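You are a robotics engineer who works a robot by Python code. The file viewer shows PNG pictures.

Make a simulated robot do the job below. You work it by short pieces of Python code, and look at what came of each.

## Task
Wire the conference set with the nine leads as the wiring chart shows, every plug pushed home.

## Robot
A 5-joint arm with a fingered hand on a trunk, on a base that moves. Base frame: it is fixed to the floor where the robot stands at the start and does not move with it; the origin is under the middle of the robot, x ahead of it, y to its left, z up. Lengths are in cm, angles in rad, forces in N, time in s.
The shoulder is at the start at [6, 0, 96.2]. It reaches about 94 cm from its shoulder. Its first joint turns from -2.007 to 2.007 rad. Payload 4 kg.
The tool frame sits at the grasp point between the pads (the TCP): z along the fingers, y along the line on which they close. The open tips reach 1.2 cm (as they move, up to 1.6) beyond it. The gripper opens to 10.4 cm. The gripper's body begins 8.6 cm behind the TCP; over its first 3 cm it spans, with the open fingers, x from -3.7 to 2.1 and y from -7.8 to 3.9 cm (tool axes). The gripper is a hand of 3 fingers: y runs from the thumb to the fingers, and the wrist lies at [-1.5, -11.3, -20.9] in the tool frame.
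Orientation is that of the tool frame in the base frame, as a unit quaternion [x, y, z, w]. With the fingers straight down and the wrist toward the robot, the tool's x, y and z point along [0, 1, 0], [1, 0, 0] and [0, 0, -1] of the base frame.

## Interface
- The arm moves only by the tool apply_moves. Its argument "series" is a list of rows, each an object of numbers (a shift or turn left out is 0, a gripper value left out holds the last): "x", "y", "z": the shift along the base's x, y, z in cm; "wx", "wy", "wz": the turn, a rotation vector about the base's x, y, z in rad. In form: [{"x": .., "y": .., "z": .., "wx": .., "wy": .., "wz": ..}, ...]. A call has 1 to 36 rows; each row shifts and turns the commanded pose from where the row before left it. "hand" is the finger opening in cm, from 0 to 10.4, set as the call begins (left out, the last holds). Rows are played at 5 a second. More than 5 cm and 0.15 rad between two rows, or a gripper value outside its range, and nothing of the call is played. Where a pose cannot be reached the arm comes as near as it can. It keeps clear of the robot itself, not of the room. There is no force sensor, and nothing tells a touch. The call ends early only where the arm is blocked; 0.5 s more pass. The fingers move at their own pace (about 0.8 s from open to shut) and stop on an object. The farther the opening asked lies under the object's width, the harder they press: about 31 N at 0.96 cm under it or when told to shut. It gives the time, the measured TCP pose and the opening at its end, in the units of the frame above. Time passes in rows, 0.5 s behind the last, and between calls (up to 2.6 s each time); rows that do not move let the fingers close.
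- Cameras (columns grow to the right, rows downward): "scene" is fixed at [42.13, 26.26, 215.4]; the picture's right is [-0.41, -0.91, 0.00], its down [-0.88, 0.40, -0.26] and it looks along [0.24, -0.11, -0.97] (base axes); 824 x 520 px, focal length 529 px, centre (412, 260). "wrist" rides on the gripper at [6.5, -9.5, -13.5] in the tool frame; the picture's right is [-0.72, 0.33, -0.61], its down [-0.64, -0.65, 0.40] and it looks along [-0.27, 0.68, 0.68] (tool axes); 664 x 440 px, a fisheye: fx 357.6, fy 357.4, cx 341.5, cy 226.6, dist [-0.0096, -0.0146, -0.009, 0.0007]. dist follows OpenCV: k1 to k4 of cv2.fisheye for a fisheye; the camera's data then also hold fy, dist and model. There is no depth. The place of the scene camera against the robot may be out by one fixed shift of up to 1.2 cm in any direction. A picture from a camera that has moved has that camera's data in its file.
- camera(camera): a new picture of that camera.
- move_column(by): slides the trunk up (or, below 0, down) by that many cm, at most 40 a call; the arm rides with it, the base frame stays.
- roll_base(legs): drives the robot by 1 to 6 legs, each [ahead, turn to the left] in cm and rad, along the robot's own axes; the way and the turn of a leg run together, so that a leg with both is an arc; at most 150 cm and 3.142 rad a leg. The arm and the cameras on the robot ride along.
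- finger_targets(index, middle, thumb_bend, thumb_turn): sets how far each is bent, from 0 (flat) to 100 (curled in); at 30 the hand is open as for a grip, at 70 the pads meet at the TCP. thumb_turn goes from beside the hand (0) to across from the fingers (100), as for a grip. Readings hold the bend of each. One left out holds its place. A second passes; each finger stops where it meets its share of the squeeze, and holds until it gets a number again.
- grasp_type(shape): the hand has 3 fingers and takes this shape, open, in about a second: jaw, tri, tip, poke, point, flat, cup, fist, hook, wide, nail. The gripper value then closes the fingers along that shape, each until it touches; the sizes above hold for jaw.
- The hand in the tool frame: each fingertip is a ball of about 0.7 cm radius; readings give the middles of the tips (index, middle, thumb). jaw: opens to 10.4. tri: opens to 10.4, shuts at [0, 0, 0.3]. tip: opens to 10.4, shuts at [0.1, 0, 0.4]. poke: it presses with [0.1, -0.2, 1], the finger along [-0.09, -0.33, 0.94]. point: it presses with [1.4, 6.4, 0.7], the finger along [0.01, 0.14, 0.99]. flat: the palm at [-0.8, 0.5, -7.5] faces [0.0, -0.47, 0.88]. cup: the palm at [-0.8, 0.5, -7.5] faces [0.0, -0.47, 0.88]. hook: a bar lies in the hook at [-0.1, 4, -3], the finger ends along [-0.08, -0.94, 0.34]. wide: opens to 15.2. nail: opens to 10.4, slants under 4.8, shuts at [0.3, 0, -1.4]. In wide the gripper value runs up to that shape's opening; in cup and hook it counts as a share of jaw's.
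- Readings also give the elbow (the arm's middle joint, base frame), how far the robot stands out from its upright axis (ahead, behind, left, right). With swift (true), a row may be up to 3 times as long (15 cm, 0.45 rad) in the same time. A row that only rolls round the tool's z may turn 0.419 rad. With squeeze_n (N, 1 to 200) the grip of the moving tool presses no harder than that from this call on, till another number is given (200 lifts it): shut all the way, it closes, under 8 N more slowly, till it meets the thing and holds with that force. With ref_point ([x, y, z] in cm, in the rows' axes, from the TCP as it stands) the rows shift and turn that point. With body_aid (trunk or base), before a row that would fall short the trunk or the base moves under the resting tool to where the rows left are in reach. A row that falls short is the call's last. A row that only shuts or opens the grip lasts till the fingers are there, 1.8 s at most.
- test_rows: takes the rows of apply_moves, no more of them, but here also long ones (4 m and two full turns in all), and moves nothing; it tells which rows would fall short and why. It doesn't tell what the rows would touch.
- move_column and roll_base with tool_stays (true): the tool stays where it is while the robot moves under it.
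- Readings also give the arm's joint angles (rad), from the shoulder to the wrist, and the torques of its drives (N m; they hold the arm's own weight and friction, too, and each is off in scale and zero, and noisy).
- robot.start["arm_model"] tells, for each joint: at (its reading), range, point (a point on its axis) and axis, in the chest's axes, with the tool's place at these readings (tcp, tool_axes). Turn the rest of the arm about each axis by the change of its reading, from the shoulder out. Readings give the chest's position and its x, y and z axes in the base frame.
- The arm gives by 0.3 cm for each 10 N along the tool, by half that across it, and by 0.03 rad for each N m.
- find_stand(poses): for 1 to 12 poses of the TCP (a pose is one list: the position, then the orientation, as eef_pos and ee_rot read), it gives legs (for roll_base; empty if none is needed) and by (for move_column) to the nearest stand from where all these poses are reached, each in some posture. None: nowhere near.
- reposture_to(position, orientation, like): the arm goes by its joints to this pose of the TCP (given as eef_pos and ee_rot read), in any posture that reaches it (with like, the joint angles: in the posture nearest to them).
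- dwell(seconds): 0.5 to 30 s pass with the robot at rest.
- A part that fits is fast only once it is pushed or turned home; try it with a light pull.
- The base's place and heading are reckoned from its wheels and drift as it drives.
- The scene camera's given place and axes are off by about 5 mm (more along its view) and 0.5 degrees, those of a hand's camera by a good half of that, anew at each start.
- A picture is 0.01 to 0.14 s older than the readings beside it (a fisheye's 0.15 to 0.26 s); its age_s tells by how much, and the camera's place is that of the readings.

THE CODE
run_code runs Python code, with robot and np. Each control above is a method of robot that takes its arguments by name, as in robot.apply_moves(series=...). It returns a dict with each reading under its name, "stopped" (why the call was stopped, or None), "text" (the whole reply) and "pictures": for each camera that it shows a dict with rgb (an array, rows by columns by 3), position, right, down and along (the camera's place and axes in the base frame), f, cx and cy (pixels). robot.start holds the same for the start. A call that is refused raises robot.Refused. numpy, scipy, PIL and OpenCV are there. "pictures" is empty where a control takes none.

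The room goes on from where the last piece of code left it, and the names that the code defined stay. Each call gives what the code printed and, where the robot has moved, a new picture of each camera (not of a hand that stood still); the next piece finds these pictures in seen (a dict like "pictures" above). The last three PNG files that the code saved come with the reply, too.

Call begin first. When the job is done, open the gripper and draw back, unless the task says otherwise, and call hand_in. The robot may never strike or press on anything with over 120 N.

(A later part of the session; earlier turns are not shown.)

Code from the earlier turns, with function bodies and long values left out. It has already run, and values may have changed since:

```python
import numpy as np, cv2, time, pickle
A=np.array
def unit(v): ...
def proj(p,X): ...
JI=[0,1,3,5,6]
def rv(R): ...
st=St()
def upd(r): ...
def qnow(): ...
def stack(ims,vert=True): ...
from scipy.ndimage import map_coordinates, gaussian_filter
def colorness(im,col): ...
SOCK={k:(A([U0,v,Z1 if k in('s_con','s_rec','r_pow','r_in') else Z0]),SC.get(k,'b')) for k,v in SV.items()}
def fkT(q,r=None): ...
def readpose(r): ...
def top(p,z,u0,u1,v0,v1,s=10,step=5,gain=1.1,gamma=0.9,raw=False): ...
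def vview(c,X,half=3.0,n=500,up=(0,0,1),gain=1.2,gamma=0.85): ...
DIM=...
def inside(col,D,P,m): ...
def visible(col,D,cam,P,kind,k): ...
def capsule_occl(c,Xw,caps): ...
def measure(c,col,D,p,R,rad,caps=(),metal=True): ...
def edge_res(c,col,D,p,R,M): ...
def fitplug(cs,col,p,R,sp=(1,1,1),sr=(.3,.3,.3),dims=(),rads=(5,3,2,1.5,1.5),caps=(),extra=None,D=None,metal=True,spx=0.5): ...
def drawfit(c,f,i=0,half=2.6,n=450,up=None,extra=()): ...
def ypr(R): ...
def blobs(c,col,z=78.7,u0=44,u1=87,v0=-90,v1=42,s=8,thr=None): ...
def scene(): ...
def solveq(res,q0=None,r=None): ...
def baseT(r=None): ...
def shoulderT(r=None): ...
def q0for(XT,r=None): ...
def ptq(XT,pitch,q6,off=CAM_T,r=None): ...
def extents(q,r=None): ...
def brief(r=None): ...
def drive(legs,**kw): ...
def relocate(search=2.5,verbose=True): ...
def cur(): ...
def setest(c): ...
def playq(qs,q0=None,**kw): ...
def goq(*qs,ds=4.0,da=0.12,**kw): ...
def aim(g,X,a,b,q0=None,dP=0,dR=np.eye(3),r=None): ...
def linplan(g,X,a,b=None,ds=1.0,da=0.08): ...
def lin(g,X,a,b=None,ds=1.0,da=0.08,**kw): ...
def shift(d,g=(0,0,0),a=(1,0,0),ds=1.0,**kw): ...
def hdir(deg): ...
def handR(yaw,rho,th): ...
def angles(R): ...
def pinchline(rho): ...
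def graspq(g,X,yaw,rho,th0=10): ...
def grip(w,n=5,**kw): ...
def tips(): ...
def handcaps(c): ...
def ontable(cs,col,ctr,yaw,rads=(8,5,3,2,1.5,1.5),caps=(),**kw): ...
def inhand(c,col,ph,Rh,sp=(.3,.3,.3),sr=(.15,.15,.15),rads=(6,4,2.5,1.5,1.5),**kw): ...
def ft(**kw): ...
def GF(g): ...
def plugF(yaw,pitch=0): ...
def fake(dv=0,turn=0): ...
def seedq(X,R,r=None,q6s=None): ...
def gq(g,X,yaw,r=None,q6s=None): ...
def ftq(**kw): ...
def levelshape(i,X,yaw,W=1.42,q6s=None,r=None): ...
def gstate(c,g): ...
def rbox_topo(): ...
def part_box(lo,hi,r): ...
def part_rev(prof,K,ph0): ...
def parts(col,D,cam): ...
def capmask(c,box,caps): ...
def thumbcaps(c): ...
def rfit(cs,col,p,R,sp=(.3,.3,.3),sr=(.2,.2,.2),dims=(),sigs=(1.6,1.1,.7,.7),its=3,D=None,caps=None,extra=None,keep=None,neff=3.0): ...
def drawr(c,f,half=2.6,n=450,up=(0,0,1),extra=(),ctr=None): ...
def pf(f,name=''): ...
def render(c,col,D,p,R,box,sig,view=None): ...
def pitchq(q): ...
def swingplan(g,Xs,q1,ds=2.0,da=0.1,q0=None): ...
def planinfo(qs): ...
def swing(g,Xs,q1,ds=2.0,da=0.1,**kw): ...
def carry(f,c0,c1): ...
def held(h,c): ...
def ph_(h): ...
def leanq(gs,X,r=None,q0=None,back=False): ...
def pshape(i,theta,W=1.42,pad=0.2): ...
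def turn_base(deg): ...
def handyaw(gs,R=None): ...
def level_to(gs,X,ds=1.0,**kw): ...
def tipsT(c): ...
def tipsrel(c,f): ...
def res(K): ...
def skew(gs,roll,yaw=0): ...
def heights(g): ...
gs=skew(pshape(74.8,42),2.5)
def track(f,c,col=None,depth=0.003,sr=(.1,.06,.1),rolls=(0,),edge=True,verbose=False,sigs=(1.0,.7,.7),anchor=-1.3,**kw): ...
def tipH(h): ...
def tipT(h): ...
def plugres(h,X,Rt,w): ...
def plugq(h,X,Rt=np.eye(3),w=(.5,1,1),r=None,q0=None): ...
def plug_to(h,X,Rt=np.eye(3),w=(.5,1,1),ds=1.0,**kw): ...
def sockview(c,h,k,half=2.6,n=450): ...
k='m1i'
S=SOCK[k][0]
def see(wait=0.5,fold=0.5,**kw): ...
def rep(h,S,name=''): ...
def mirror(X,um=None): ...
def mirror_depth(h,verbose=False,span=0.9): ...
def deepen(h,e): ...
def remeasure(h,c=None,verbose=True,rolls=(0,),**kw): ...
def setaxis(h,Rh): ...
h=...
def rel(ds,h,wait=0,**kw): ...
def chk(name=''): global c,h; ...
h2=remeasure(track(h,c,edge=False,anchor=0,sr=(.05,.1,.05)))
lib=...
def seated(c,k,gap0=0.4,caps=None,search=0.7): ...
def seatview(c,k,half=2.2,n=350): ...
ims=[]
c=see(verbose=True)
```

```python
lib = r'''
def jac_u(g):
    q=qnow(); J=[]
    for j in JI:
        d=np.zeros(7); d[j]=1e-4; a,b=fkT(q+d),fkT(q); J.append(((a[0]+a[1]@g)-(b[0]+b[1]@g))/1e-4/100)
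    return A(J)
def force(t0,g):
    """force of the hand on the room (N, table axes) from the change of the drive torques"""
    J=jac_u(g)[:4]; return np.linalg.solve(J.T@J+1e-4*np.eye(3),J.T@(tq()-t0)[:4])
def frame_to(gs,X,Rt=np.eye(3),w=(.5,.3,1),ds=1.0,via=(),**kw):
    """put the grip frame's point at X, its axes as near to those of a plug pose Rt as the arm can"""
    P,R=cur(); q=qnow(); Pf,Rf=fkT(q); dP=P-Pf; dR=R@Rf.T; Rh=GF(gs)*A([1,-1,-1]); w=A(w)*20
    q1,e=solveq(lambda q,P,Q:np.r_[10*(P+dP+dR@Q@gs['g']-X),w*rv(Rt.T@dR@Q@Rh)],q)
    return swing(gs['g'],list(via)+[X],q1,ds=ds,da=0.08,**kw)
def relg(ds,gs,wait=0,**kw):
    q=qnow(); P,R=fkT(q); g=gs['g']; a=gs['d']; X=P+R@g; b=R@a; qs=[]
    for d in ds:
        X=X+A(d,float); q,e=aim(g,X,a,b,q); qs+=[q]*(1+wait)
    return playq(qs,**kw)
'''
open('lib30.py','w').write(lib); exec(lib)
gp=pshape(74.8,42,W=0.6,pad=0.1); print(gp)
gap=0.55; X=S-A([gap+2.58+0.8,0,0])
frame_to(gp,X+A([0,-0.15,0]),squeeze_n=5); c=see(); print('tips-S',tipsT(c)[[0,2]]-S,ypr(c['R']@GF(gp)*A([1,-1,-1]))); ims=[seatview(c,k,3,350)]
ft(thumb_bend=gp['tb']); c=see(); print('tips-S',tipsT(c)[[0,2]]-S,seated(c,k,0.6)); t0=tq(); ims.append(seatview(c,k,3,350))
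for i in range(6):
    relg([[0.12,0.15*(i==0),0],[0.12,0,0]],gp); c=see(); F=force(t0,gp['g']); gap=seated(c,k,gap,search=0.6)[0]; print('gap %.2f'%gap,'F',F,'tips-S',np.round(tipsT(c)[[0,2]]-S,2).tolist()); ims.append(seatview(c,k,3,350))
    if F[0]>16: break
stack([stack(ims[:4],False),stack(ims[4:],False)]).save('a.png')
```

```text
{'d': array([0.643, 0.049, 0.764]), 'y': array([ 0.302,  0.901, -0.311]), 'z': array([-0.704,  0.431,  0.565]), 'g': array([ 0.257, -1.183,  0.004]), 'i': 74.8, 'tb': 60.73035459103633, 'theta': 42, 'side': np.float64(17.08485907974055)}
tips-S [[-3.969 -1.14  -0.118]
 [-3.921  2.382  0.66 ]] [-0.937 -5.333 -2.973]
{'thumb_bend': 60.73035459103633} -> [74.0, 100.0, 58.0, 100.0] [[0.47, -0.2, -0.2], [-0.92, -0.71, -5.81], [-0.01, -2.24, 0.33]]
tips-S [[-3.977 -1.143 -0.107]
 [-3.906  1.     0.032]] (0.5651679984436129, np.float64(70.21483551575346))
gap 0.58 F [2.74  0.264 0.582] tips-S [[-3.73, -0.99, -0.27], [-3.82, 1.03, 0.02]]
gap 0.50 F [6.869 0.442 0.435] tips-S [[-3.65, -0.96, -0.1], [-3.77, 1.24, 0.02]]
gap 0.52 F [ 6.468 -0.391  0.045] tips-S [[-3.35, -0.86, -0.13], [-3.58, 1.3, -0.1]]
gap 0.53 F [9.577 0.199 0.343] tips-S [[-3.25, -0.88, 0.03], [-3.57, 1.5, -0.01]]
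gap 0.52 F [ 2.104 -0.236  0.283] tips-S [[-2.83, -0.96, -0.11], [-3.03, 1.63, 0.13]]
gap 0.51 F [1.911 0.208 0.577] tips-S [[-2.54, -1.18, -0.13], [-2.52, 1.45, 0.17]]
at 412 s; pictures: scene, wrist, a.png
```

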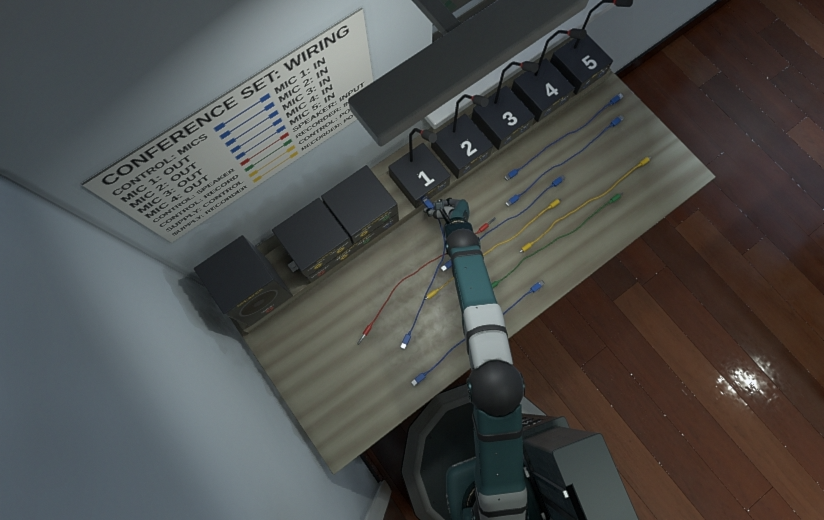

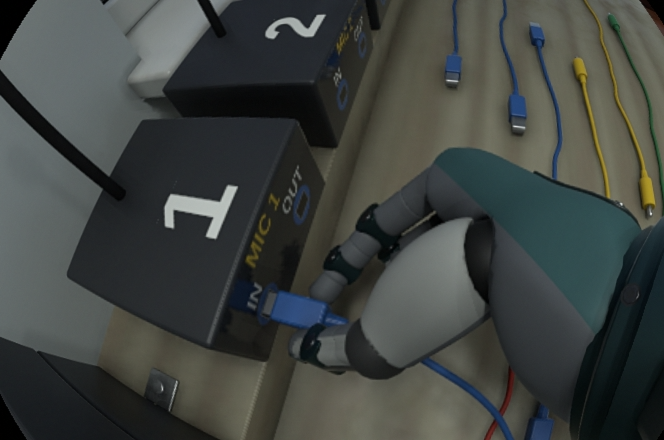

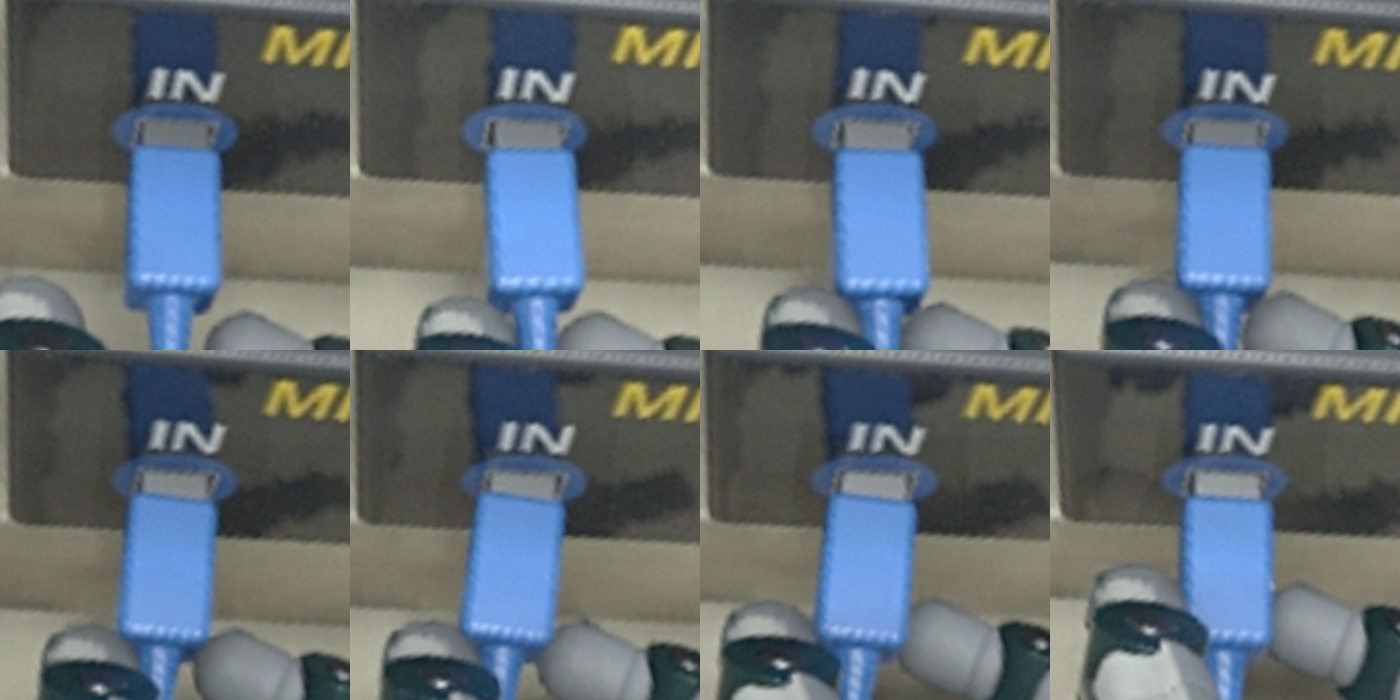

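```python
ft(thumb_bend=50); relg([[-0.2,-0.25,0],[-0.7,0,0],[-0.7,0,0]],gp); c=see()
gap=0.52; X=S-A([gap+2.58+0.8,0,0])
frame_to(gp,X+A([0,-0.1,0]),squeeze_n=40); ftq(index=74.8,thumb_bend=gp['tb']); c=see(); print('tips-S',tipsT(c)[[0,2]]-S,seated(c,k,0.6)); t0=tq(); ims=[seatview(c,k,3,350)]
for i in range(7):
    relg([[0.12,0,0],[0.12,0,0]],gp); c=see(); F=force(t0,gp['g']); gap=seated(c,k,gap,search=0.6)[0]; print('gap %.2f'%gap,'F',F,'tips-S',np.round(tipsT(c)[[0,2]]-S,2).tolist(),c.get('dx',np.zeros(3))[:3]); ims.append(seatview(c,k,3,350))
    if F[0]>22 or (tipsT(c)[0]-S)[0]>-(gap+2.7): break
stack([stack(ims[:4],False),stack(ims[4:] or ims[:1],False)]).save('a.png')
```

```text
{'thumb_bend': 50} -> [74.0, 100.0, 51.0, 100.0] [[0.61, -0.06, -0.24], [-0.92, -0.71, -5.81], [0.05, -3.75, 0.42]]
tips-S [[-3.831 -1.007 -0.035]
 [-3.795  1.262  0.161]] (0.5649651599069221, np.float64(65.60545621153888))
gap 0.57 F [ 5.167 -0.501 -1.159] tips-S [[-3.84, -0.84, 0.08], [-3.59, 1.19, 0.05]] [ 0.024 -0.017  0.   ]
gap 0.52 F [ 8.397 -0.44  -1.366] tips-S [[-3.52, -0.82, 0.01], [-3.61, 1.18, 0.08]] [-0.153  0.019  0.043]
gap 0.41 F [9.16  2.    0.262] tips-S [[-3.53, -0.86, 0.11], [-3.12, 1.15, 0.34]] [-0.006  0.053  0.014]
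gap 0.39 F [12.044  3.377  1.046] tips-S [[-3.47, -0.83, 0.19], [-3.03, 1.32, 0.33]] [0.027 0.006 0.076]
gap 0.33 F [13.962  3.99   0.652] tips-S [[-3.17, -0.86, 0.27], [-2.76, 1.38, 0.41]] [-0.039 -0.104  0.024]
gap 0.33 F [13.081  4.48  -0.139] tips-S [[-2.94, -0.87, 0.28], [-2.54, 1.37, 0.41]] [-0.026  0.062 -0.041]
at 425 s; pictures: scene, wrist, a.png
```

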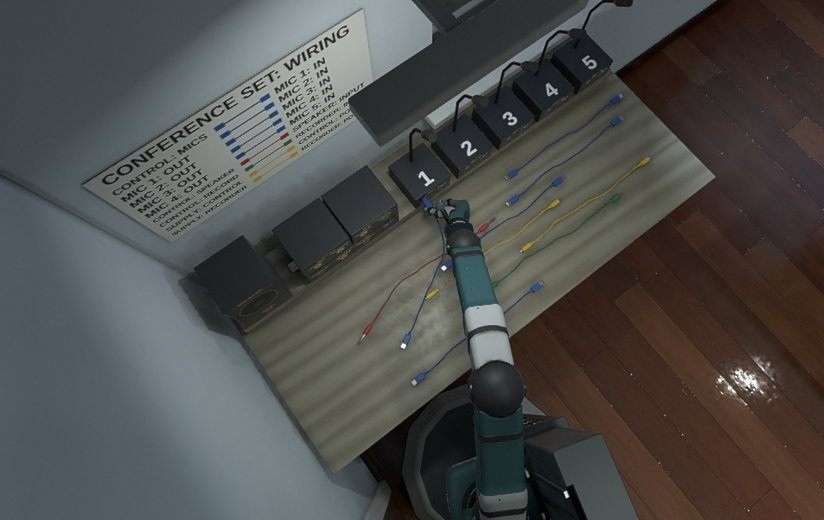

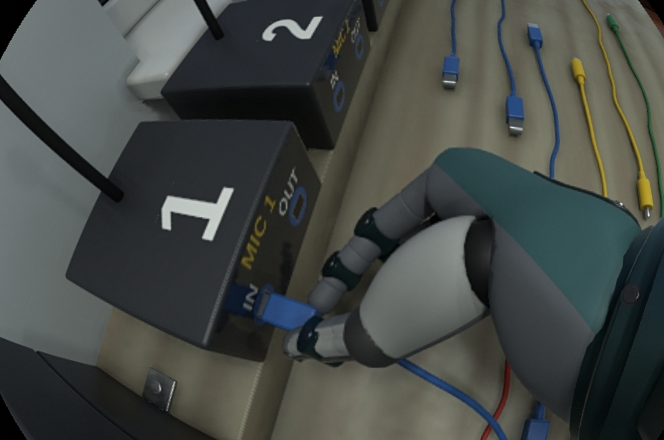

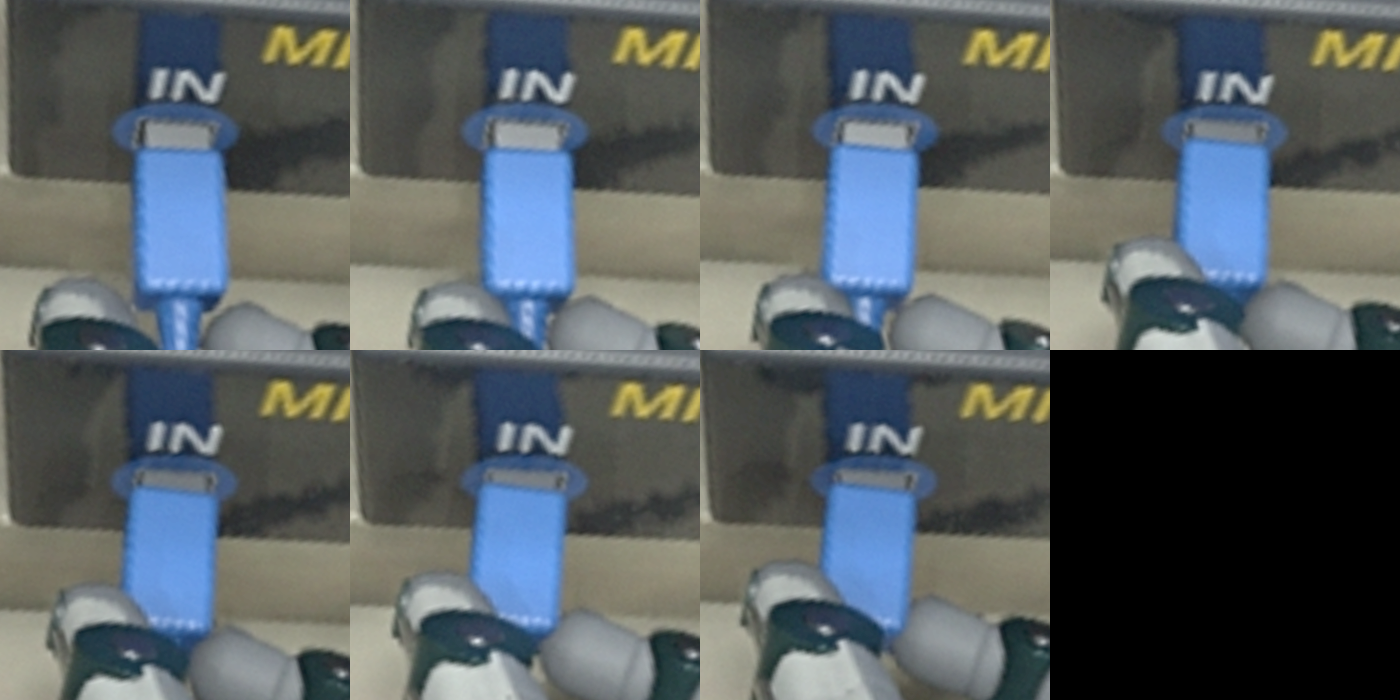

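```python
ft(thumb_bend=48); relg([[-0.3,-0.4,0],[-0.5,0,0]],gp); c=see(); print('gap',seated(c,k,0.35,search=.5))
gb=pshape(75,56); gap=seated(c,k,0.35,search=.5)[0]; X=S-A([gap+1.9,0,0])
ftq(index=75); frame_to(gb,X+A([0,-0.3,0]),w=(.5,.2,1),squeeze_n=24); c=see(); t0=tq(); print('tips-S',np.round(tipsT(c)[[0,2]]-S,2).tolist(),ypr(c['R']@GF(gb)*A([1,-1,-1])),seated(c,k,0.35,search=.5)); ims=[seatview(c,k,3,350)]
def stt(name=''):
    global c,gap,F
    c=see(); F=force(t0,gb['g']); gap=seated(c,k,gap,search=0.5)[0]; print(name,'gap %.2f'%gap,'F',np.round(F,1),'tips-S',np.round(tipsT(c)[[0,2]]-S,2).tolist(),st.r['bend']); ims.append(seatview(c,k,3,350))
relg([[0,0.3,0]],gb); ftq(thumb_bend=gb['tb']); stt('touch')
relg([[0,0.15,0]],gb); ftq(thumb_bend=gb['tb']+2.2); stt('pinch1')
relg([[0,np.clip(0.13-F[1]/40,-.2,.3),0]],gb); ftq(thumb_bend=gb['tb']+4.2); stt('pinch2')
stack(ims,False).save('a.png')
```

```text
{'thumb_bend': 48} -> [74.0, 100.0, 52.0, 100.0] [[0.49, -0.18, -0.27], [-0.92, -0.71, -5.81], [0.1, -3.76, 0.26]]
gap (0.3316831146268969, np.float64(64.60489413361243))
tips-S [[-2.41, -1.5, -0.05], [-2.24, 1.81, 0.15]] [-0.87  -7.503 -1.64 ] (0.3333055762411755, np.float64(61.134151313064436))
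touch gap 0.37 F [-1.1  1.1  0.4] tips-S [[-2.23, -1.17, -0.01], [-2.35, 1.57, 0.18]] [75.0, 100.0, 55.0, 100.0]
pinch1 gap 0.39 F [ 1.2 -0.8 -0.6] tips-S [[-2.21, -1.21, -0.23], [-2.04, 1.43, -0.14]] [74.0, 100.0, 60.0, 100.0]
pinch2 gap 0.36 F [-1.3  2.7  0.7] tips-S [[-2.27, -0.96, 0.0], [-2.06, 1.52, -0.07]] [75.0, 100.0, 58.0, 100.0]
at 437 s; pictures: scene, wrist, a.png
```

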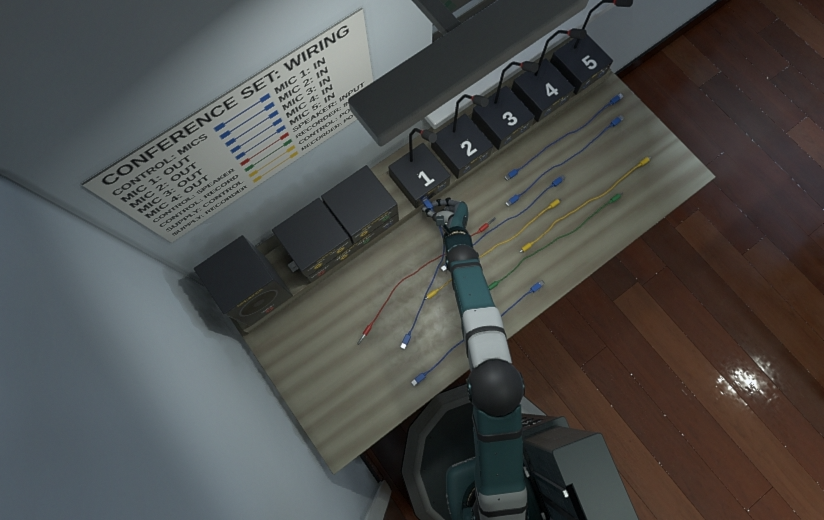

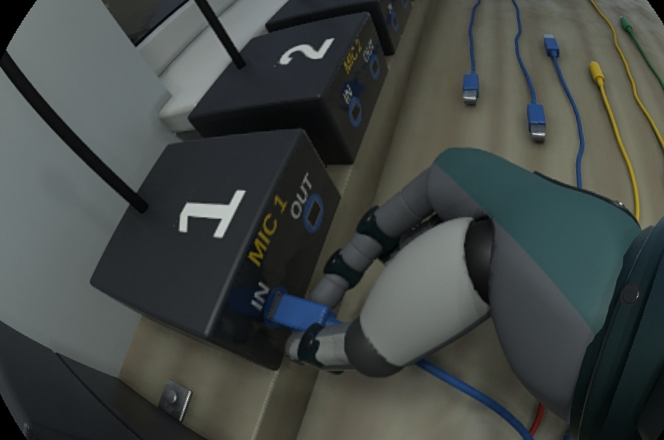

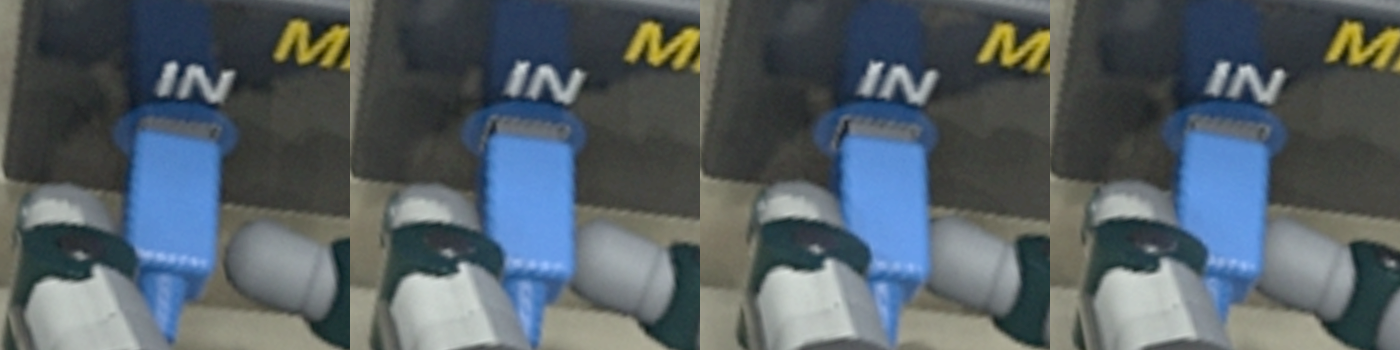

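```python
ims=[]
relg([[0,-0.08,0]],gb); ftq(thumb_bend=gb['tb']+5.5); stt('pinch3')
for i in range(3):
    relg([[0.3,np.clip(-F[1]/40,-.1,.1),np.clip(-F[2]/30,-.1,.1)]],gb); stt('push')
    if F[0]>20: break
stack(ims,False).save('a.png')
```

```text
pinch3 gap 0.43 F [-0.3  0.9  0.7] tips-S [[-2.35, -0.93, -0.02], [-1.99, 1.37, -0.02]] [76.0, 100.0, 58.0, 100.0]
push gap 0.49 F [3.8 0.8 0.8] tips-S [[-2.13, -0.86, -0.07], [-1.9, 1.45, -0.26]] [75.0, 100.0, 58.0, 100.0]
push gap 0.52 F [ 2.3 -3.3 -1.6] tips-S [[-1.69, -1.42, -0.18], [-1.85, 1.03, -0.49]] [74.0, 100.0, 58.0, 100.0]
push gap 0.53 F [4.5 2.7 1.4] tips-S [[-1.41, -0.97, -0.21], [-1.24, 1.24, -0.21]] [75.0, 100.0, 57.0, 100.0]
at 443 s; pictures: scene, wrist, a.png
```

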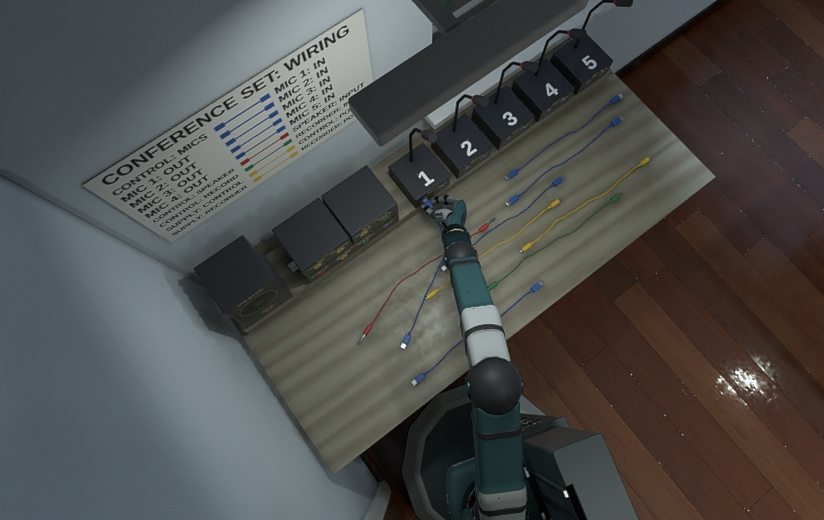

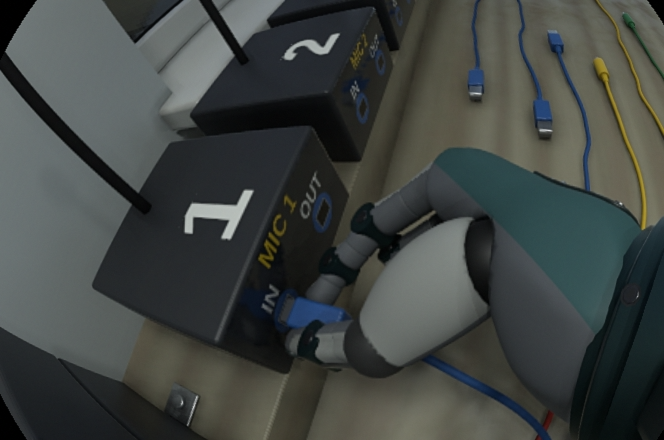

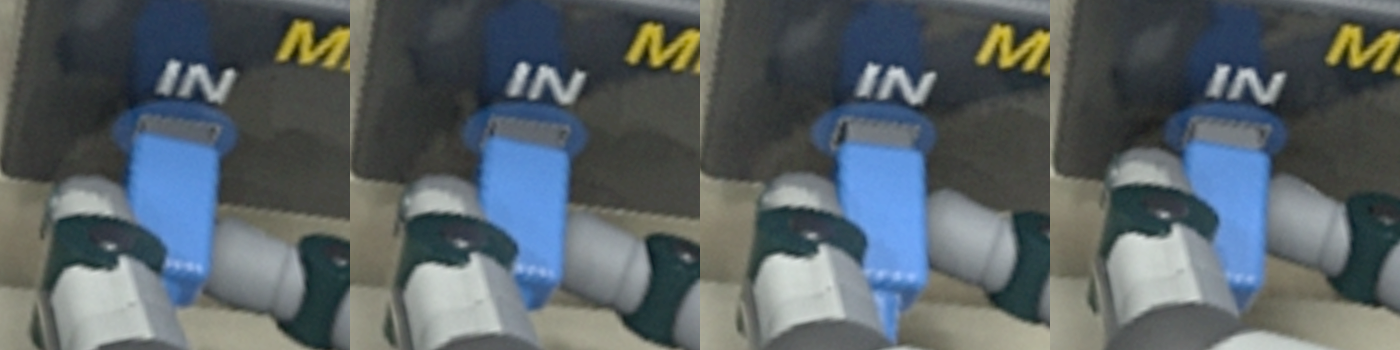

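```python
def watch(n=4):
    for i in range(n):
        c=see(); print(st.r['bend'],np.round(tips()[[0,2]],2).tolist(),np.round(force(t0,gb['g']),1),'gap %.2f'%seated(c,k,0.5,search=.5)[0])
watch()
ft(thumb_bend=50); relg([[-0.45,-0.1,0.1],[-0.45,0,0.1]],gb,squeeze_n=200); ftq(index=75); c=see(); print('tips-S',np.round(tipsT(c)[[0,2]]-S,2).tolist())
gap=seated(c,k,0.5,search=.5)[0]; frame_to(gb,S-A([gap+1.9,0.1,0]),w=(.5,.2,1)); see(); t0=tq()
relg([[0,0.2,0]],gb); ft(thumb_bend=gb['tb']+4); watch()
```

```text
[75.0, 100.0, 57.0, 100.0] [[0.58, -0.51, -0.24], [0.18, -2.6, 0.39]] [5.1 3.  1.2] gap 0.53
[75.0, 100.0, 57.0, 100.0] [[0.58, -0.51, -0.24], [0.17, -2.62, 0.4]] [5.2 2.9 1.1] gap 0.53
[75.0, 100.0, 57.0, 100.0] [[0.58, -0.51, -0.24], [0.17, -2.62, 0.4]] [5.2 2.6 1.1] gap 0.53
[75.0, 100.0, 57.0, 100.0] [[0.58, -0.51, -0.24], [0.17, -2.62, 0.4]] [4.9 2.7 1.2] gap 0.53
{'thumb_bend': 50} -> [75.0, 100.0, 55.0, 100.0] [[0.47, -0.55, -0.23], [-0.92, -0.71, -5.81], [0.09, -3.21, 0.25]]
tips-S [[-2.24, -1.09, -0.01], [-2.23, 2.03, 0.19]]
{'thumb_bend': 58.595425156257015} -> [74.0, 100.0, 59.0, 100.0] [[0.51, -0.3, -0.33], [-0.92, -0.71, -5.81], [-0.09, -2.5, 0.36]]
[74.0, 100.0, 59.0, 100.0] [[0.51, -0.3, -0.33], [-0.09, -2.5, 0.36]] [ 2.4 -0.6 -0.4] gap 0.59
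[74.0, 100.0, 59.0, 100.0] [[0.51, -0.3, -0.33], [-0.09, -2.5, 0.36]] [ 2.2 -0.2 -0.4] gap 0.59
[74.0, 100.0, 59.0, 100.0] [[0.51, -0.3, -0.33], [-0.09, -2.5, 0.36]] [ 2.6 -0.3 -0.5] gap 0.59
[74.0, 100.0, 59.0, 100.0] [[0.51, -0.3, -0.33], [-0.09, -2.5, 0.36]] [ 2.9 -0.5 -0.5] gap 0.58
at 454 s; pictures: scene, wrist
```

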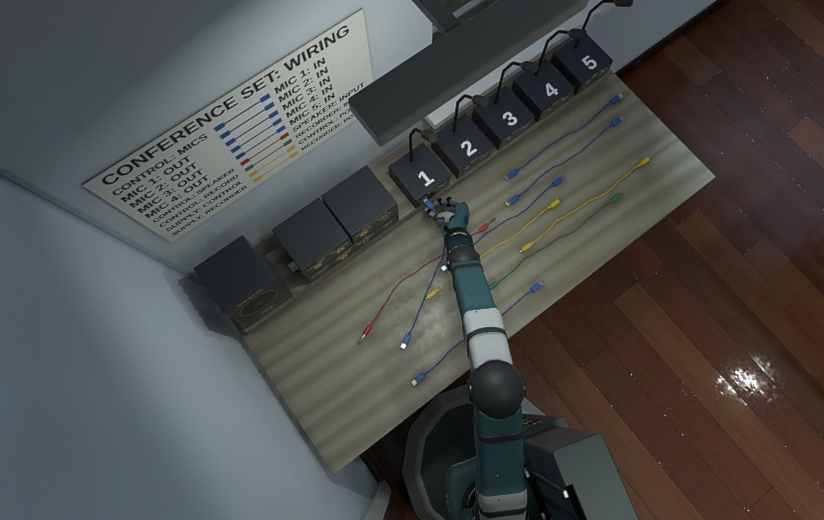

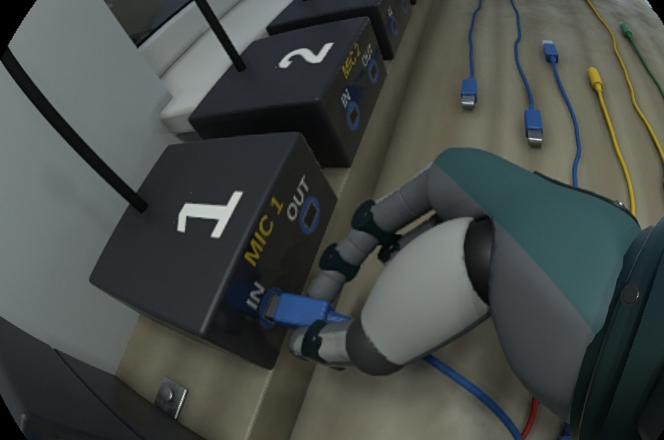

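```python
ims=[]
relg([[0,0.12,0]],gb); ftq(thumb_bend=gb['tb']+6); stt('pinch')
for i in range(3):
    relg([[0.3,0,0]],gb); stt('push')
    if F[0]>22: break
stack(ims,False).save('a.png')
```

```text
pinch gap 0.57 F [ 0.   1.4 -0.3] tips-S [[-2.53, -1.15, -0.01], [-2.38, 1.32, -0.19]] [75.0, 100.0, 59.0, 100.0]
push gap 0.57 F [ 6.5  2.  -0.3] tips-S [[-2.46, -1.12, 0.04], [-2.37, 1.31, -0.24]] [75.0, 100.0, 59.0, 100.0]
push gap 0.46 F [ 5.4 -0.5 -0.7] tips-S [[-2.11, -1.02, 0.14], [-2.08, 1.4, -0.04]] [75.0, 100.0, 58.0, 100.0]
push gap 0.44 F [4.8 1.5 0. ] tips-S [[-1.73, -1.14, -0.15], [-1.65, 1.3, -0.04]] [74.0, 100.0, 59.0, 100.0]
at 460 s; pictures: scene, wrist, a.png
```

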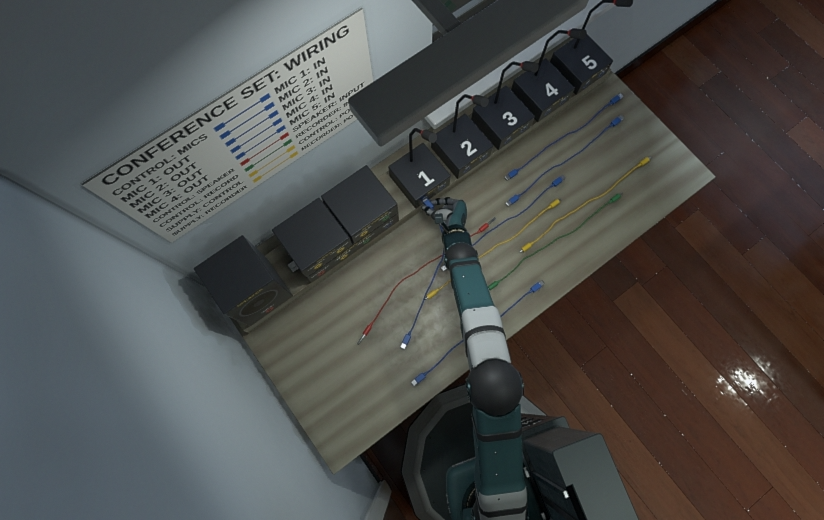

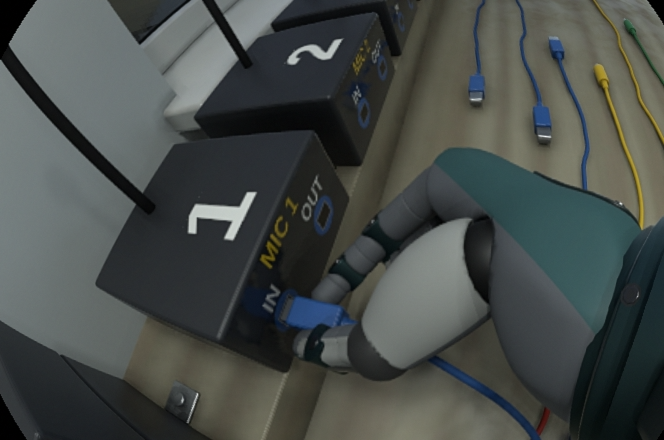

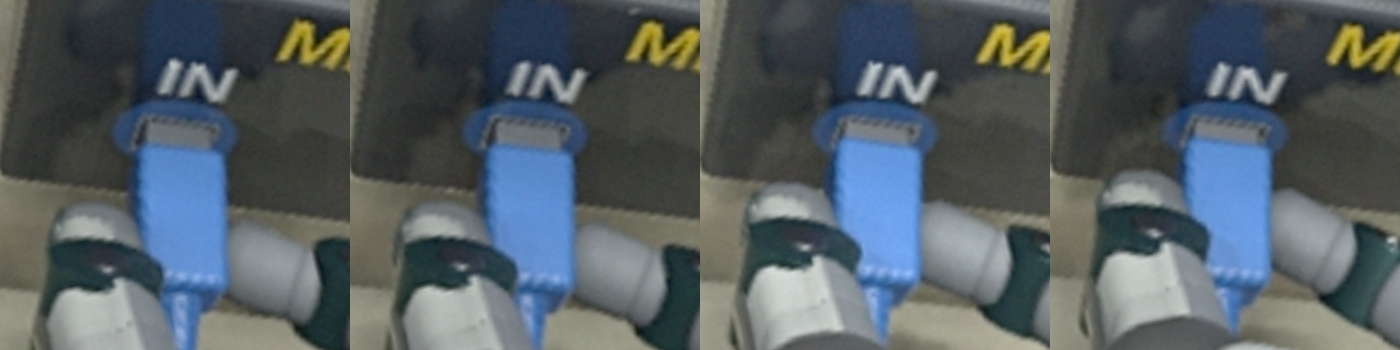

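```python
lib = r'''
def tipframe(theta,roll=0):
    y=A([0,1.,0]); x=A([1.,0,0]); z=A([0,0,1.]); t=np.radians(theta); d=x*np.cos(t)+z*np.sin(t)
    return dict(d=d,y=y,z=np.cross(d,y),g=A([0,-0.08,0.36]),theta=theta)
def axis_to(gs,X,b=(1,0,0),ds=1.0,via=(),**kw):
    P,R=cur(); q=qnow(); Pf,Rf=fkT(q)
    q1,e=aim(gs['g'],X,gs['d'],b,q,P-Pf,R@Rf.T)
    if e>0.05: raise RuntimeError('axis_to unreachable %.2f %s'%(e,q1))
    return swing(gs['g'],list(via)+[X],q1,ds=ds,da=0.08,**kw)
'''
open('lib31.py','w').write(lib); exec(lib)
ftq(thumb_bend=48); relg([[-0.3,-0.4,0],[-1,0,0.5],[-1.5,0,1.5],[-1,0,1]],gb)
upd(robot.grasp_type(shape='tip')); grip(2.4); c=see(); gap=seated(c,k,0.45,search=.5)[0]; print(gap)
gb=tipframe(62); X=S-A([gap+2.58+0.72,0,0])
axis_to(gb,X,via=[X+A([-0.3,0,1.5])]); c=see(); print('roll',ypr(c['R']@GF(gb)*A([1,-1,-1])))
axis_to(gb,X); c=see(); t0=tq(); ims=[]; stt('open')
grip(0,n=5,squeeze_n=14); stt('pinch')
for i in range(6):
    relg([[0.25,0,0]],gb); stt('push')
    if F[0]>24 or tipsT(c)[[0,2],0].max()-S[0]>-(gap+2.65): break
stack([stack(ims[:4],False),stack(ims[4:] or ims[:1],False)]).save('a.png')
```

```text
0.4319613356253849
roll [ 0.249 -0.419 23.122]
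open gap 0.43 F [-0.1 -0.   0.1] tips-S [[-3.58, -1.87, -0.8], [-3.78, 1.71, 0.8]] [60.0, 93.0, 60.0, 100.0]
pinch gap 0.53 F [ 3.6  2.7 -4.8] tips-S [[-3.8, -0.56, 0.34], [-4.02, 0.35, 0.47]] [70.0, 98.0, 70.0, 100.0]
push gap 0.55 F [ 9.1  4.2 -5.8] tips-S [[-3.7, -0.41, 0.41], [-3.98, 0.34, 0.59]] [70.0, 96.0, 70.0, 100.0]
push gap 0.55 F [14.1  4.2 -5. ] tips-S [[-3.7, -0.47, 0.41], [-3.95, 0.28, 0.55]] [70.0, 96.0, 70.0, 100.0]
push gap 0.55 F [18.9  5.4 -5.6] tips-S [[-3.68, -0.45, 0.42], [-3.93, 0.29, 0.56]] [70.0, 96.0, 70.0, 100.0]
push gap 0.55 F [25.   5.8 -5.8] tips-S [[-3.63, -0.6, 0.39], [-3.88, 0.3, 0.58]] [70.0, 96.0, 70.0, 100.0]
at 476 s; pictures: scene, wrist, a.png
```

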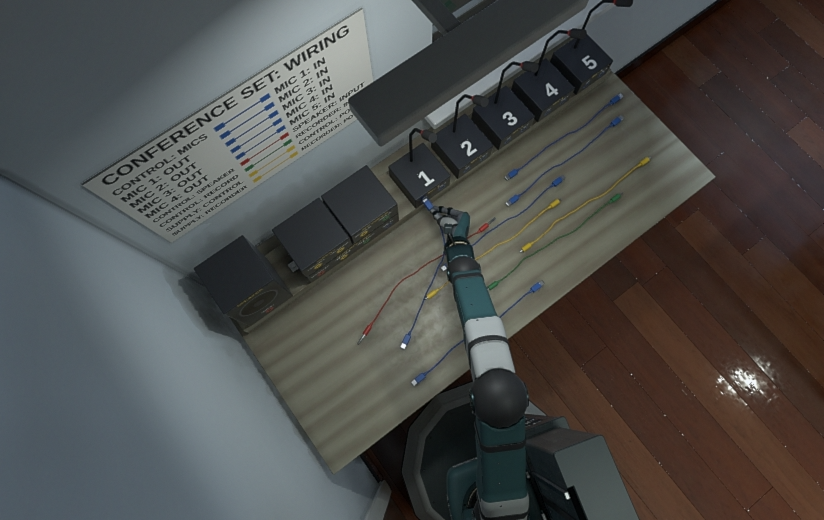

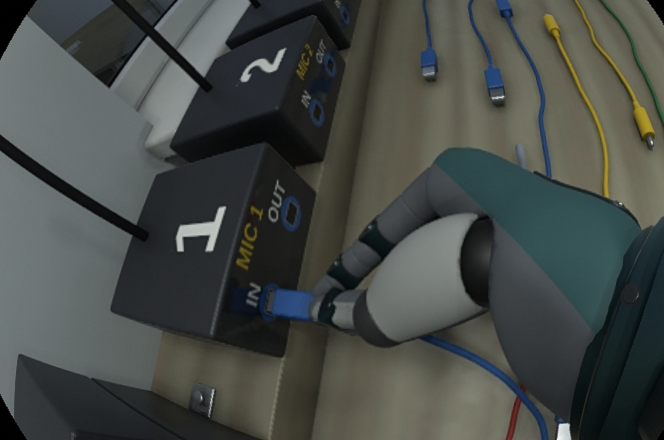

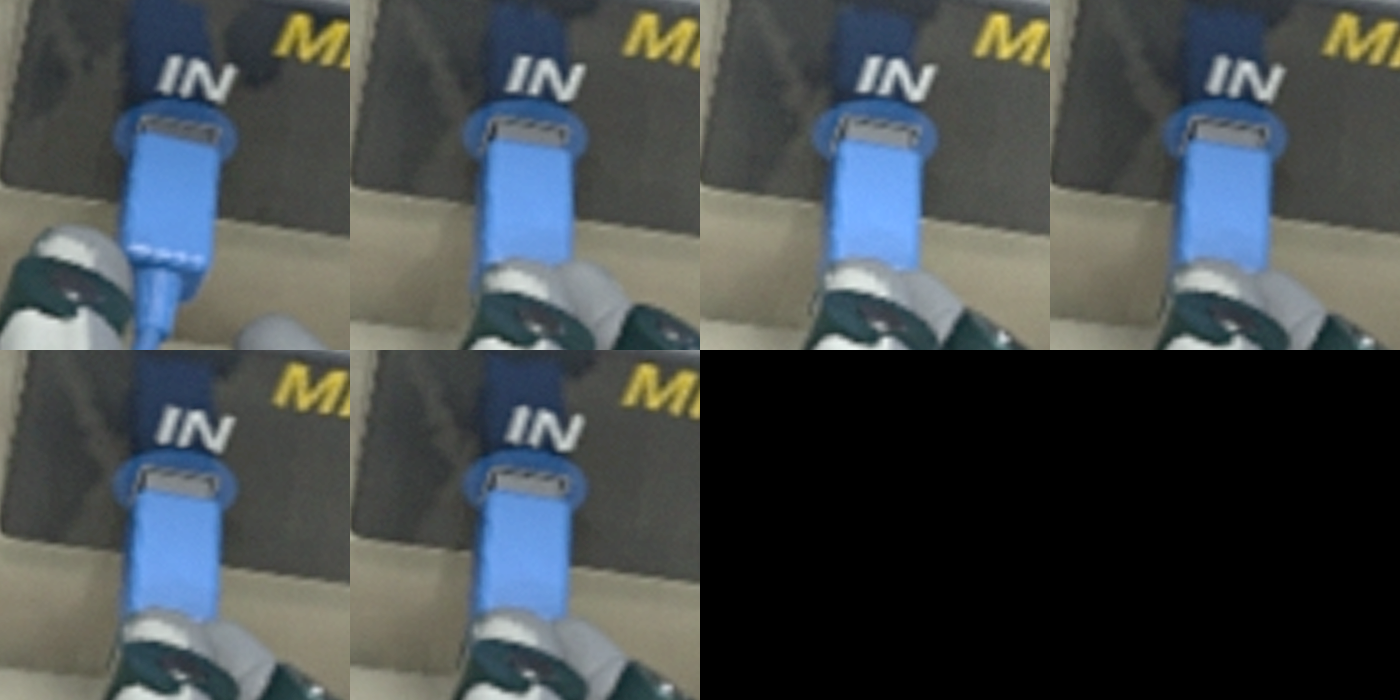

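```python
ims=[]
relg([[-0.45,0,0]],gb); stt('ease')
for i in range(5):
    relg([[0,-0.04*(F[1]>2),0.14]],gb); stt('raise')
    if F[2]>-0.7: break
stack([stack(ims[:4],False),stack(ims[4:] or ims[:1],False)]).save('a.png')
```

```text
ease gap 0.54 F [13.5  5.2 -6.9] tips-S [[-3.63, -0.48, 0.38], [-3.9, 0.32, 0.57]] [70.0, 96.0, 70.0, 100.0]
raise gap 0.55 F [15.2  3.4 -4.8] tips-S [[-3.63, -0.49, 0.4], [-3.9, 0.31, 0.59]] [70.0, 96.0, 70.0, 100.0]
raise gap 0.53 F [14.1  2.3 -3.5] tips-S [[-3.62, -0.51, 0.43], [-3.89, 0.29, 0.62]] [70.0, 96.0, 70.0, 100.0]
raise gap 0.48 F [13.6  1.5 -2.7] tips-S [[-3.58, -0.55, 0.5], [-3.85, 0.25, 0.7]] [70.0, 96.0, 70.0, 100.0]
raise gap 0.44 F [13.1  1.6 -1.7] tips-S [[-3.54, -0.59, 0.59], [-3.81, 0.21, 0.79]] [70.0, 96.0, 70.0, 100.0]
raise gap 0.25 F [ 9.2  1.6 -0.9] tips-S [[-3.35, -0.61, 0.67], [-3.73, 0.16, 0.86]] [70.0, 96.0, 70.0, 100.0]
at 483 s; pictures: scene, wrist, a.png
```

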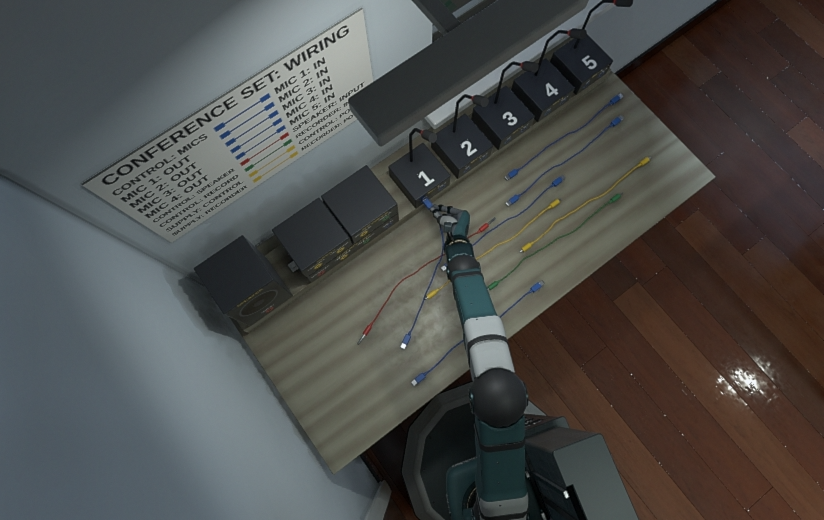

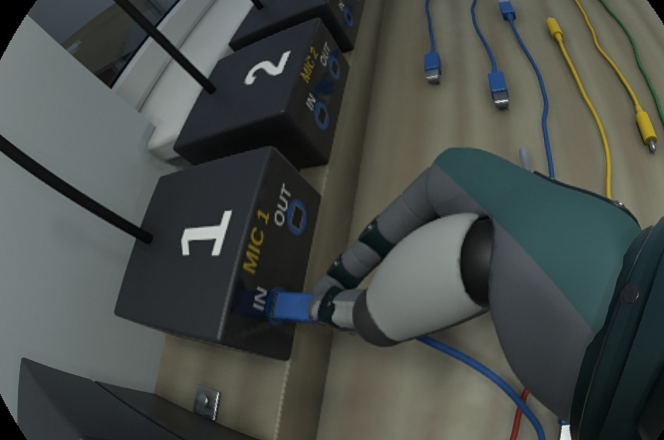

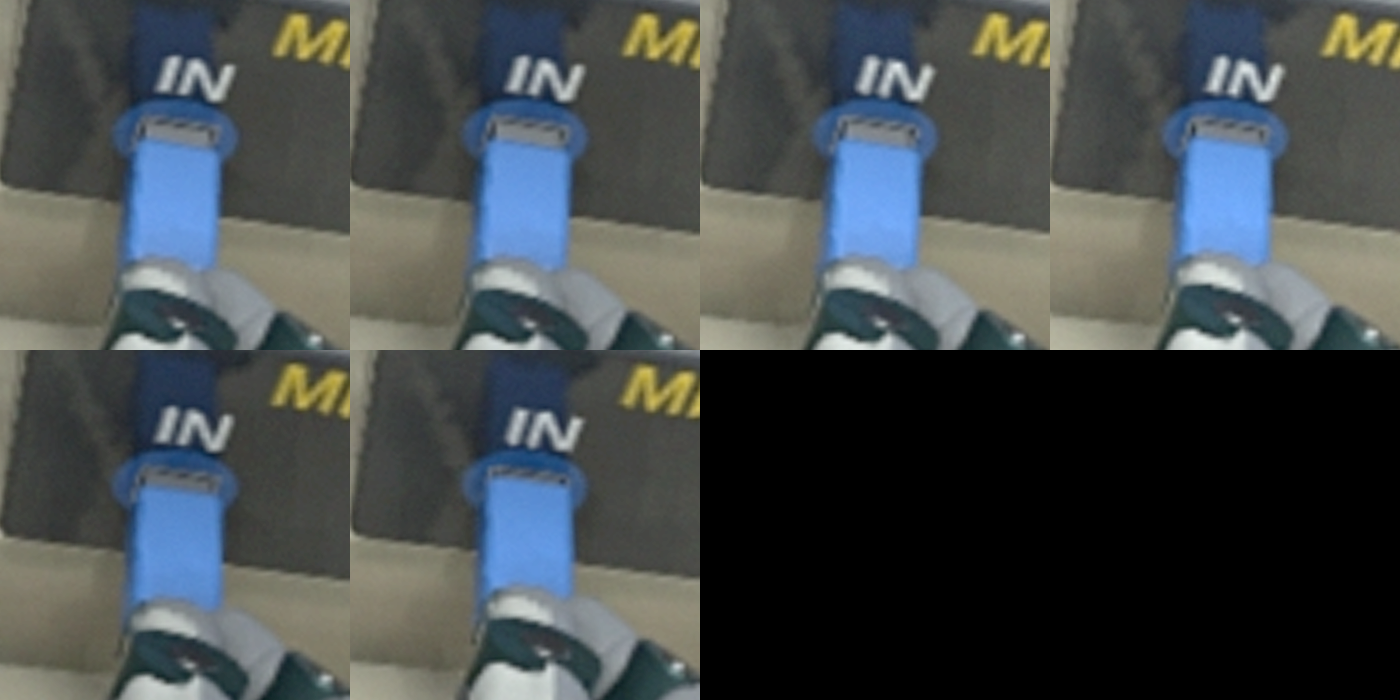

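```python
ims=[]
for i in range(6):
    relg([[0.18,0,0.06*(F[2]<-2.2)]],gb); stt('push')
    if F[0]>24: break
stack([stack(ims[:4],False),stack(ims[4:] or ims[:1],False)]).save('a.png')
```

```text
push gap 0.12 F [ 9.6  2.1 -0.8] tips-S [[-3.16, -0.65, 0.69], [-3.54, 0.12, 0.88]] [70.0, 96.0, 70.0, 100.0]
push gap 0.05 F [11.6  2.6 -1.3] tips-S [[-3.11, -0.65, 0.69], [-3.3, 0.18, 0.8]] [70.0, 96.0, 70.0, 100.0]
push gap 0.03 F [15.3  3.2 -1.9] tips-S [[-3.09, -0.66, 0.72], [-3.28, 0.18, 0.83]] [70.0, 96.0, 70.0, 100.0]
push gap 0.01 F [18.5  3.9 -1.7] tips-S [[-3.09, -0.65, 0.78], [-3.28, 0.18, 0.9]] [70.0, 96.0, 70.0, 100.0]
push gap 0.01 F [20.9  5.5 -2. ] tips-S [[-3.07, -0.66, 0.82], [-3.26, 0.18, 0.93]] [70.0, 96.0, 70.0, 100.0]
push gap -0.00 F [26.3  4.5 -3.1] tips-S [[-3.04, -0.69, 0.81], [-3.4, 0.11, 0.91]] [70.0, 96.0, 70.0, 100.0]
at 488 s; pictures: scene, wrist, a.png
```

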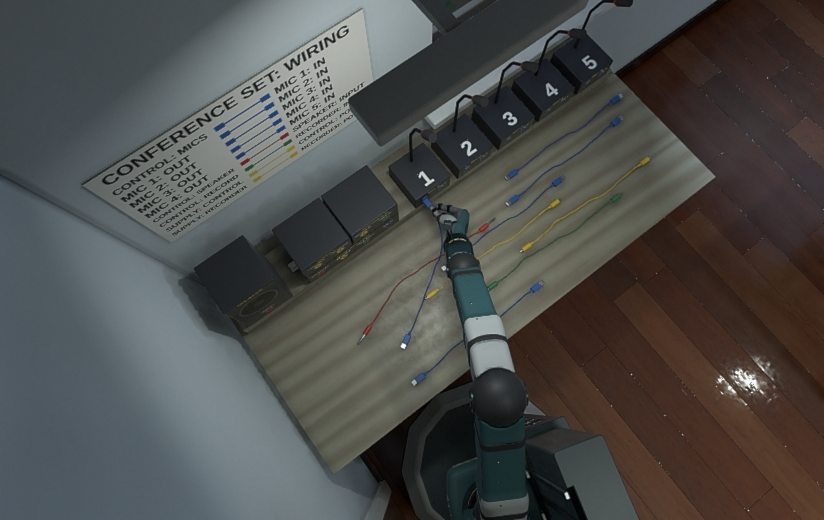

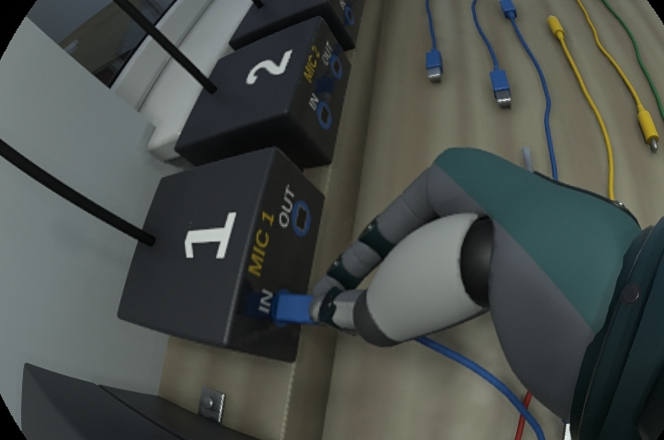

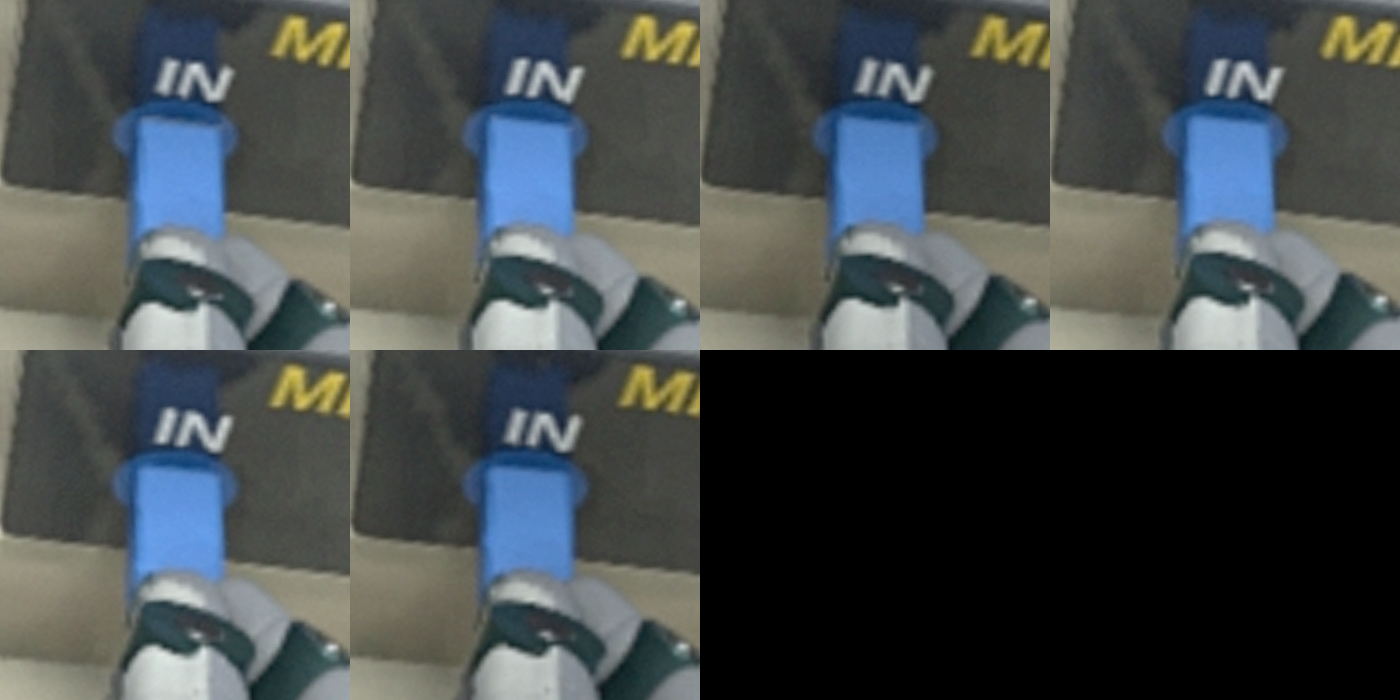

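```python
ims=[]
relg([[-0.6,0,0],[-0.6,0,0.1],[-0.5,0,0.6]],gb); stt('off'); print(tips(),st.r['grip_width'])
relg([[-2,0,1.5],[-2,0,1.5]],gb); stt('away')
Sc=scene(); stack([stack(ims,False),top(Sc,78.7,44,92,-60,42,12,5)]).save('a.png')
```

```text
off gap -0.01 F [ 1.8 -0.7 -0.8] tips-S [[-3.76, -0.42, 1.46], [-3.92, 0.3, 1.4]] [70.0, 98.0, 70.0, 100.0]
[[ 0.17  0.09  0.25]
 [-0.88 -0.32 -5.37]
 [-0.21 -0.55  0.27]] 0.01
away gap 0.01 F [ 4.1 -2.3 -3. ] tips-S [[-7.54, -0.27, 4.6], [-8.26, 0.01, 3.88]] [71.0, 98.0, 70.0, 100.0]
at 492 s; pictures: scene, wrist, a.png
```

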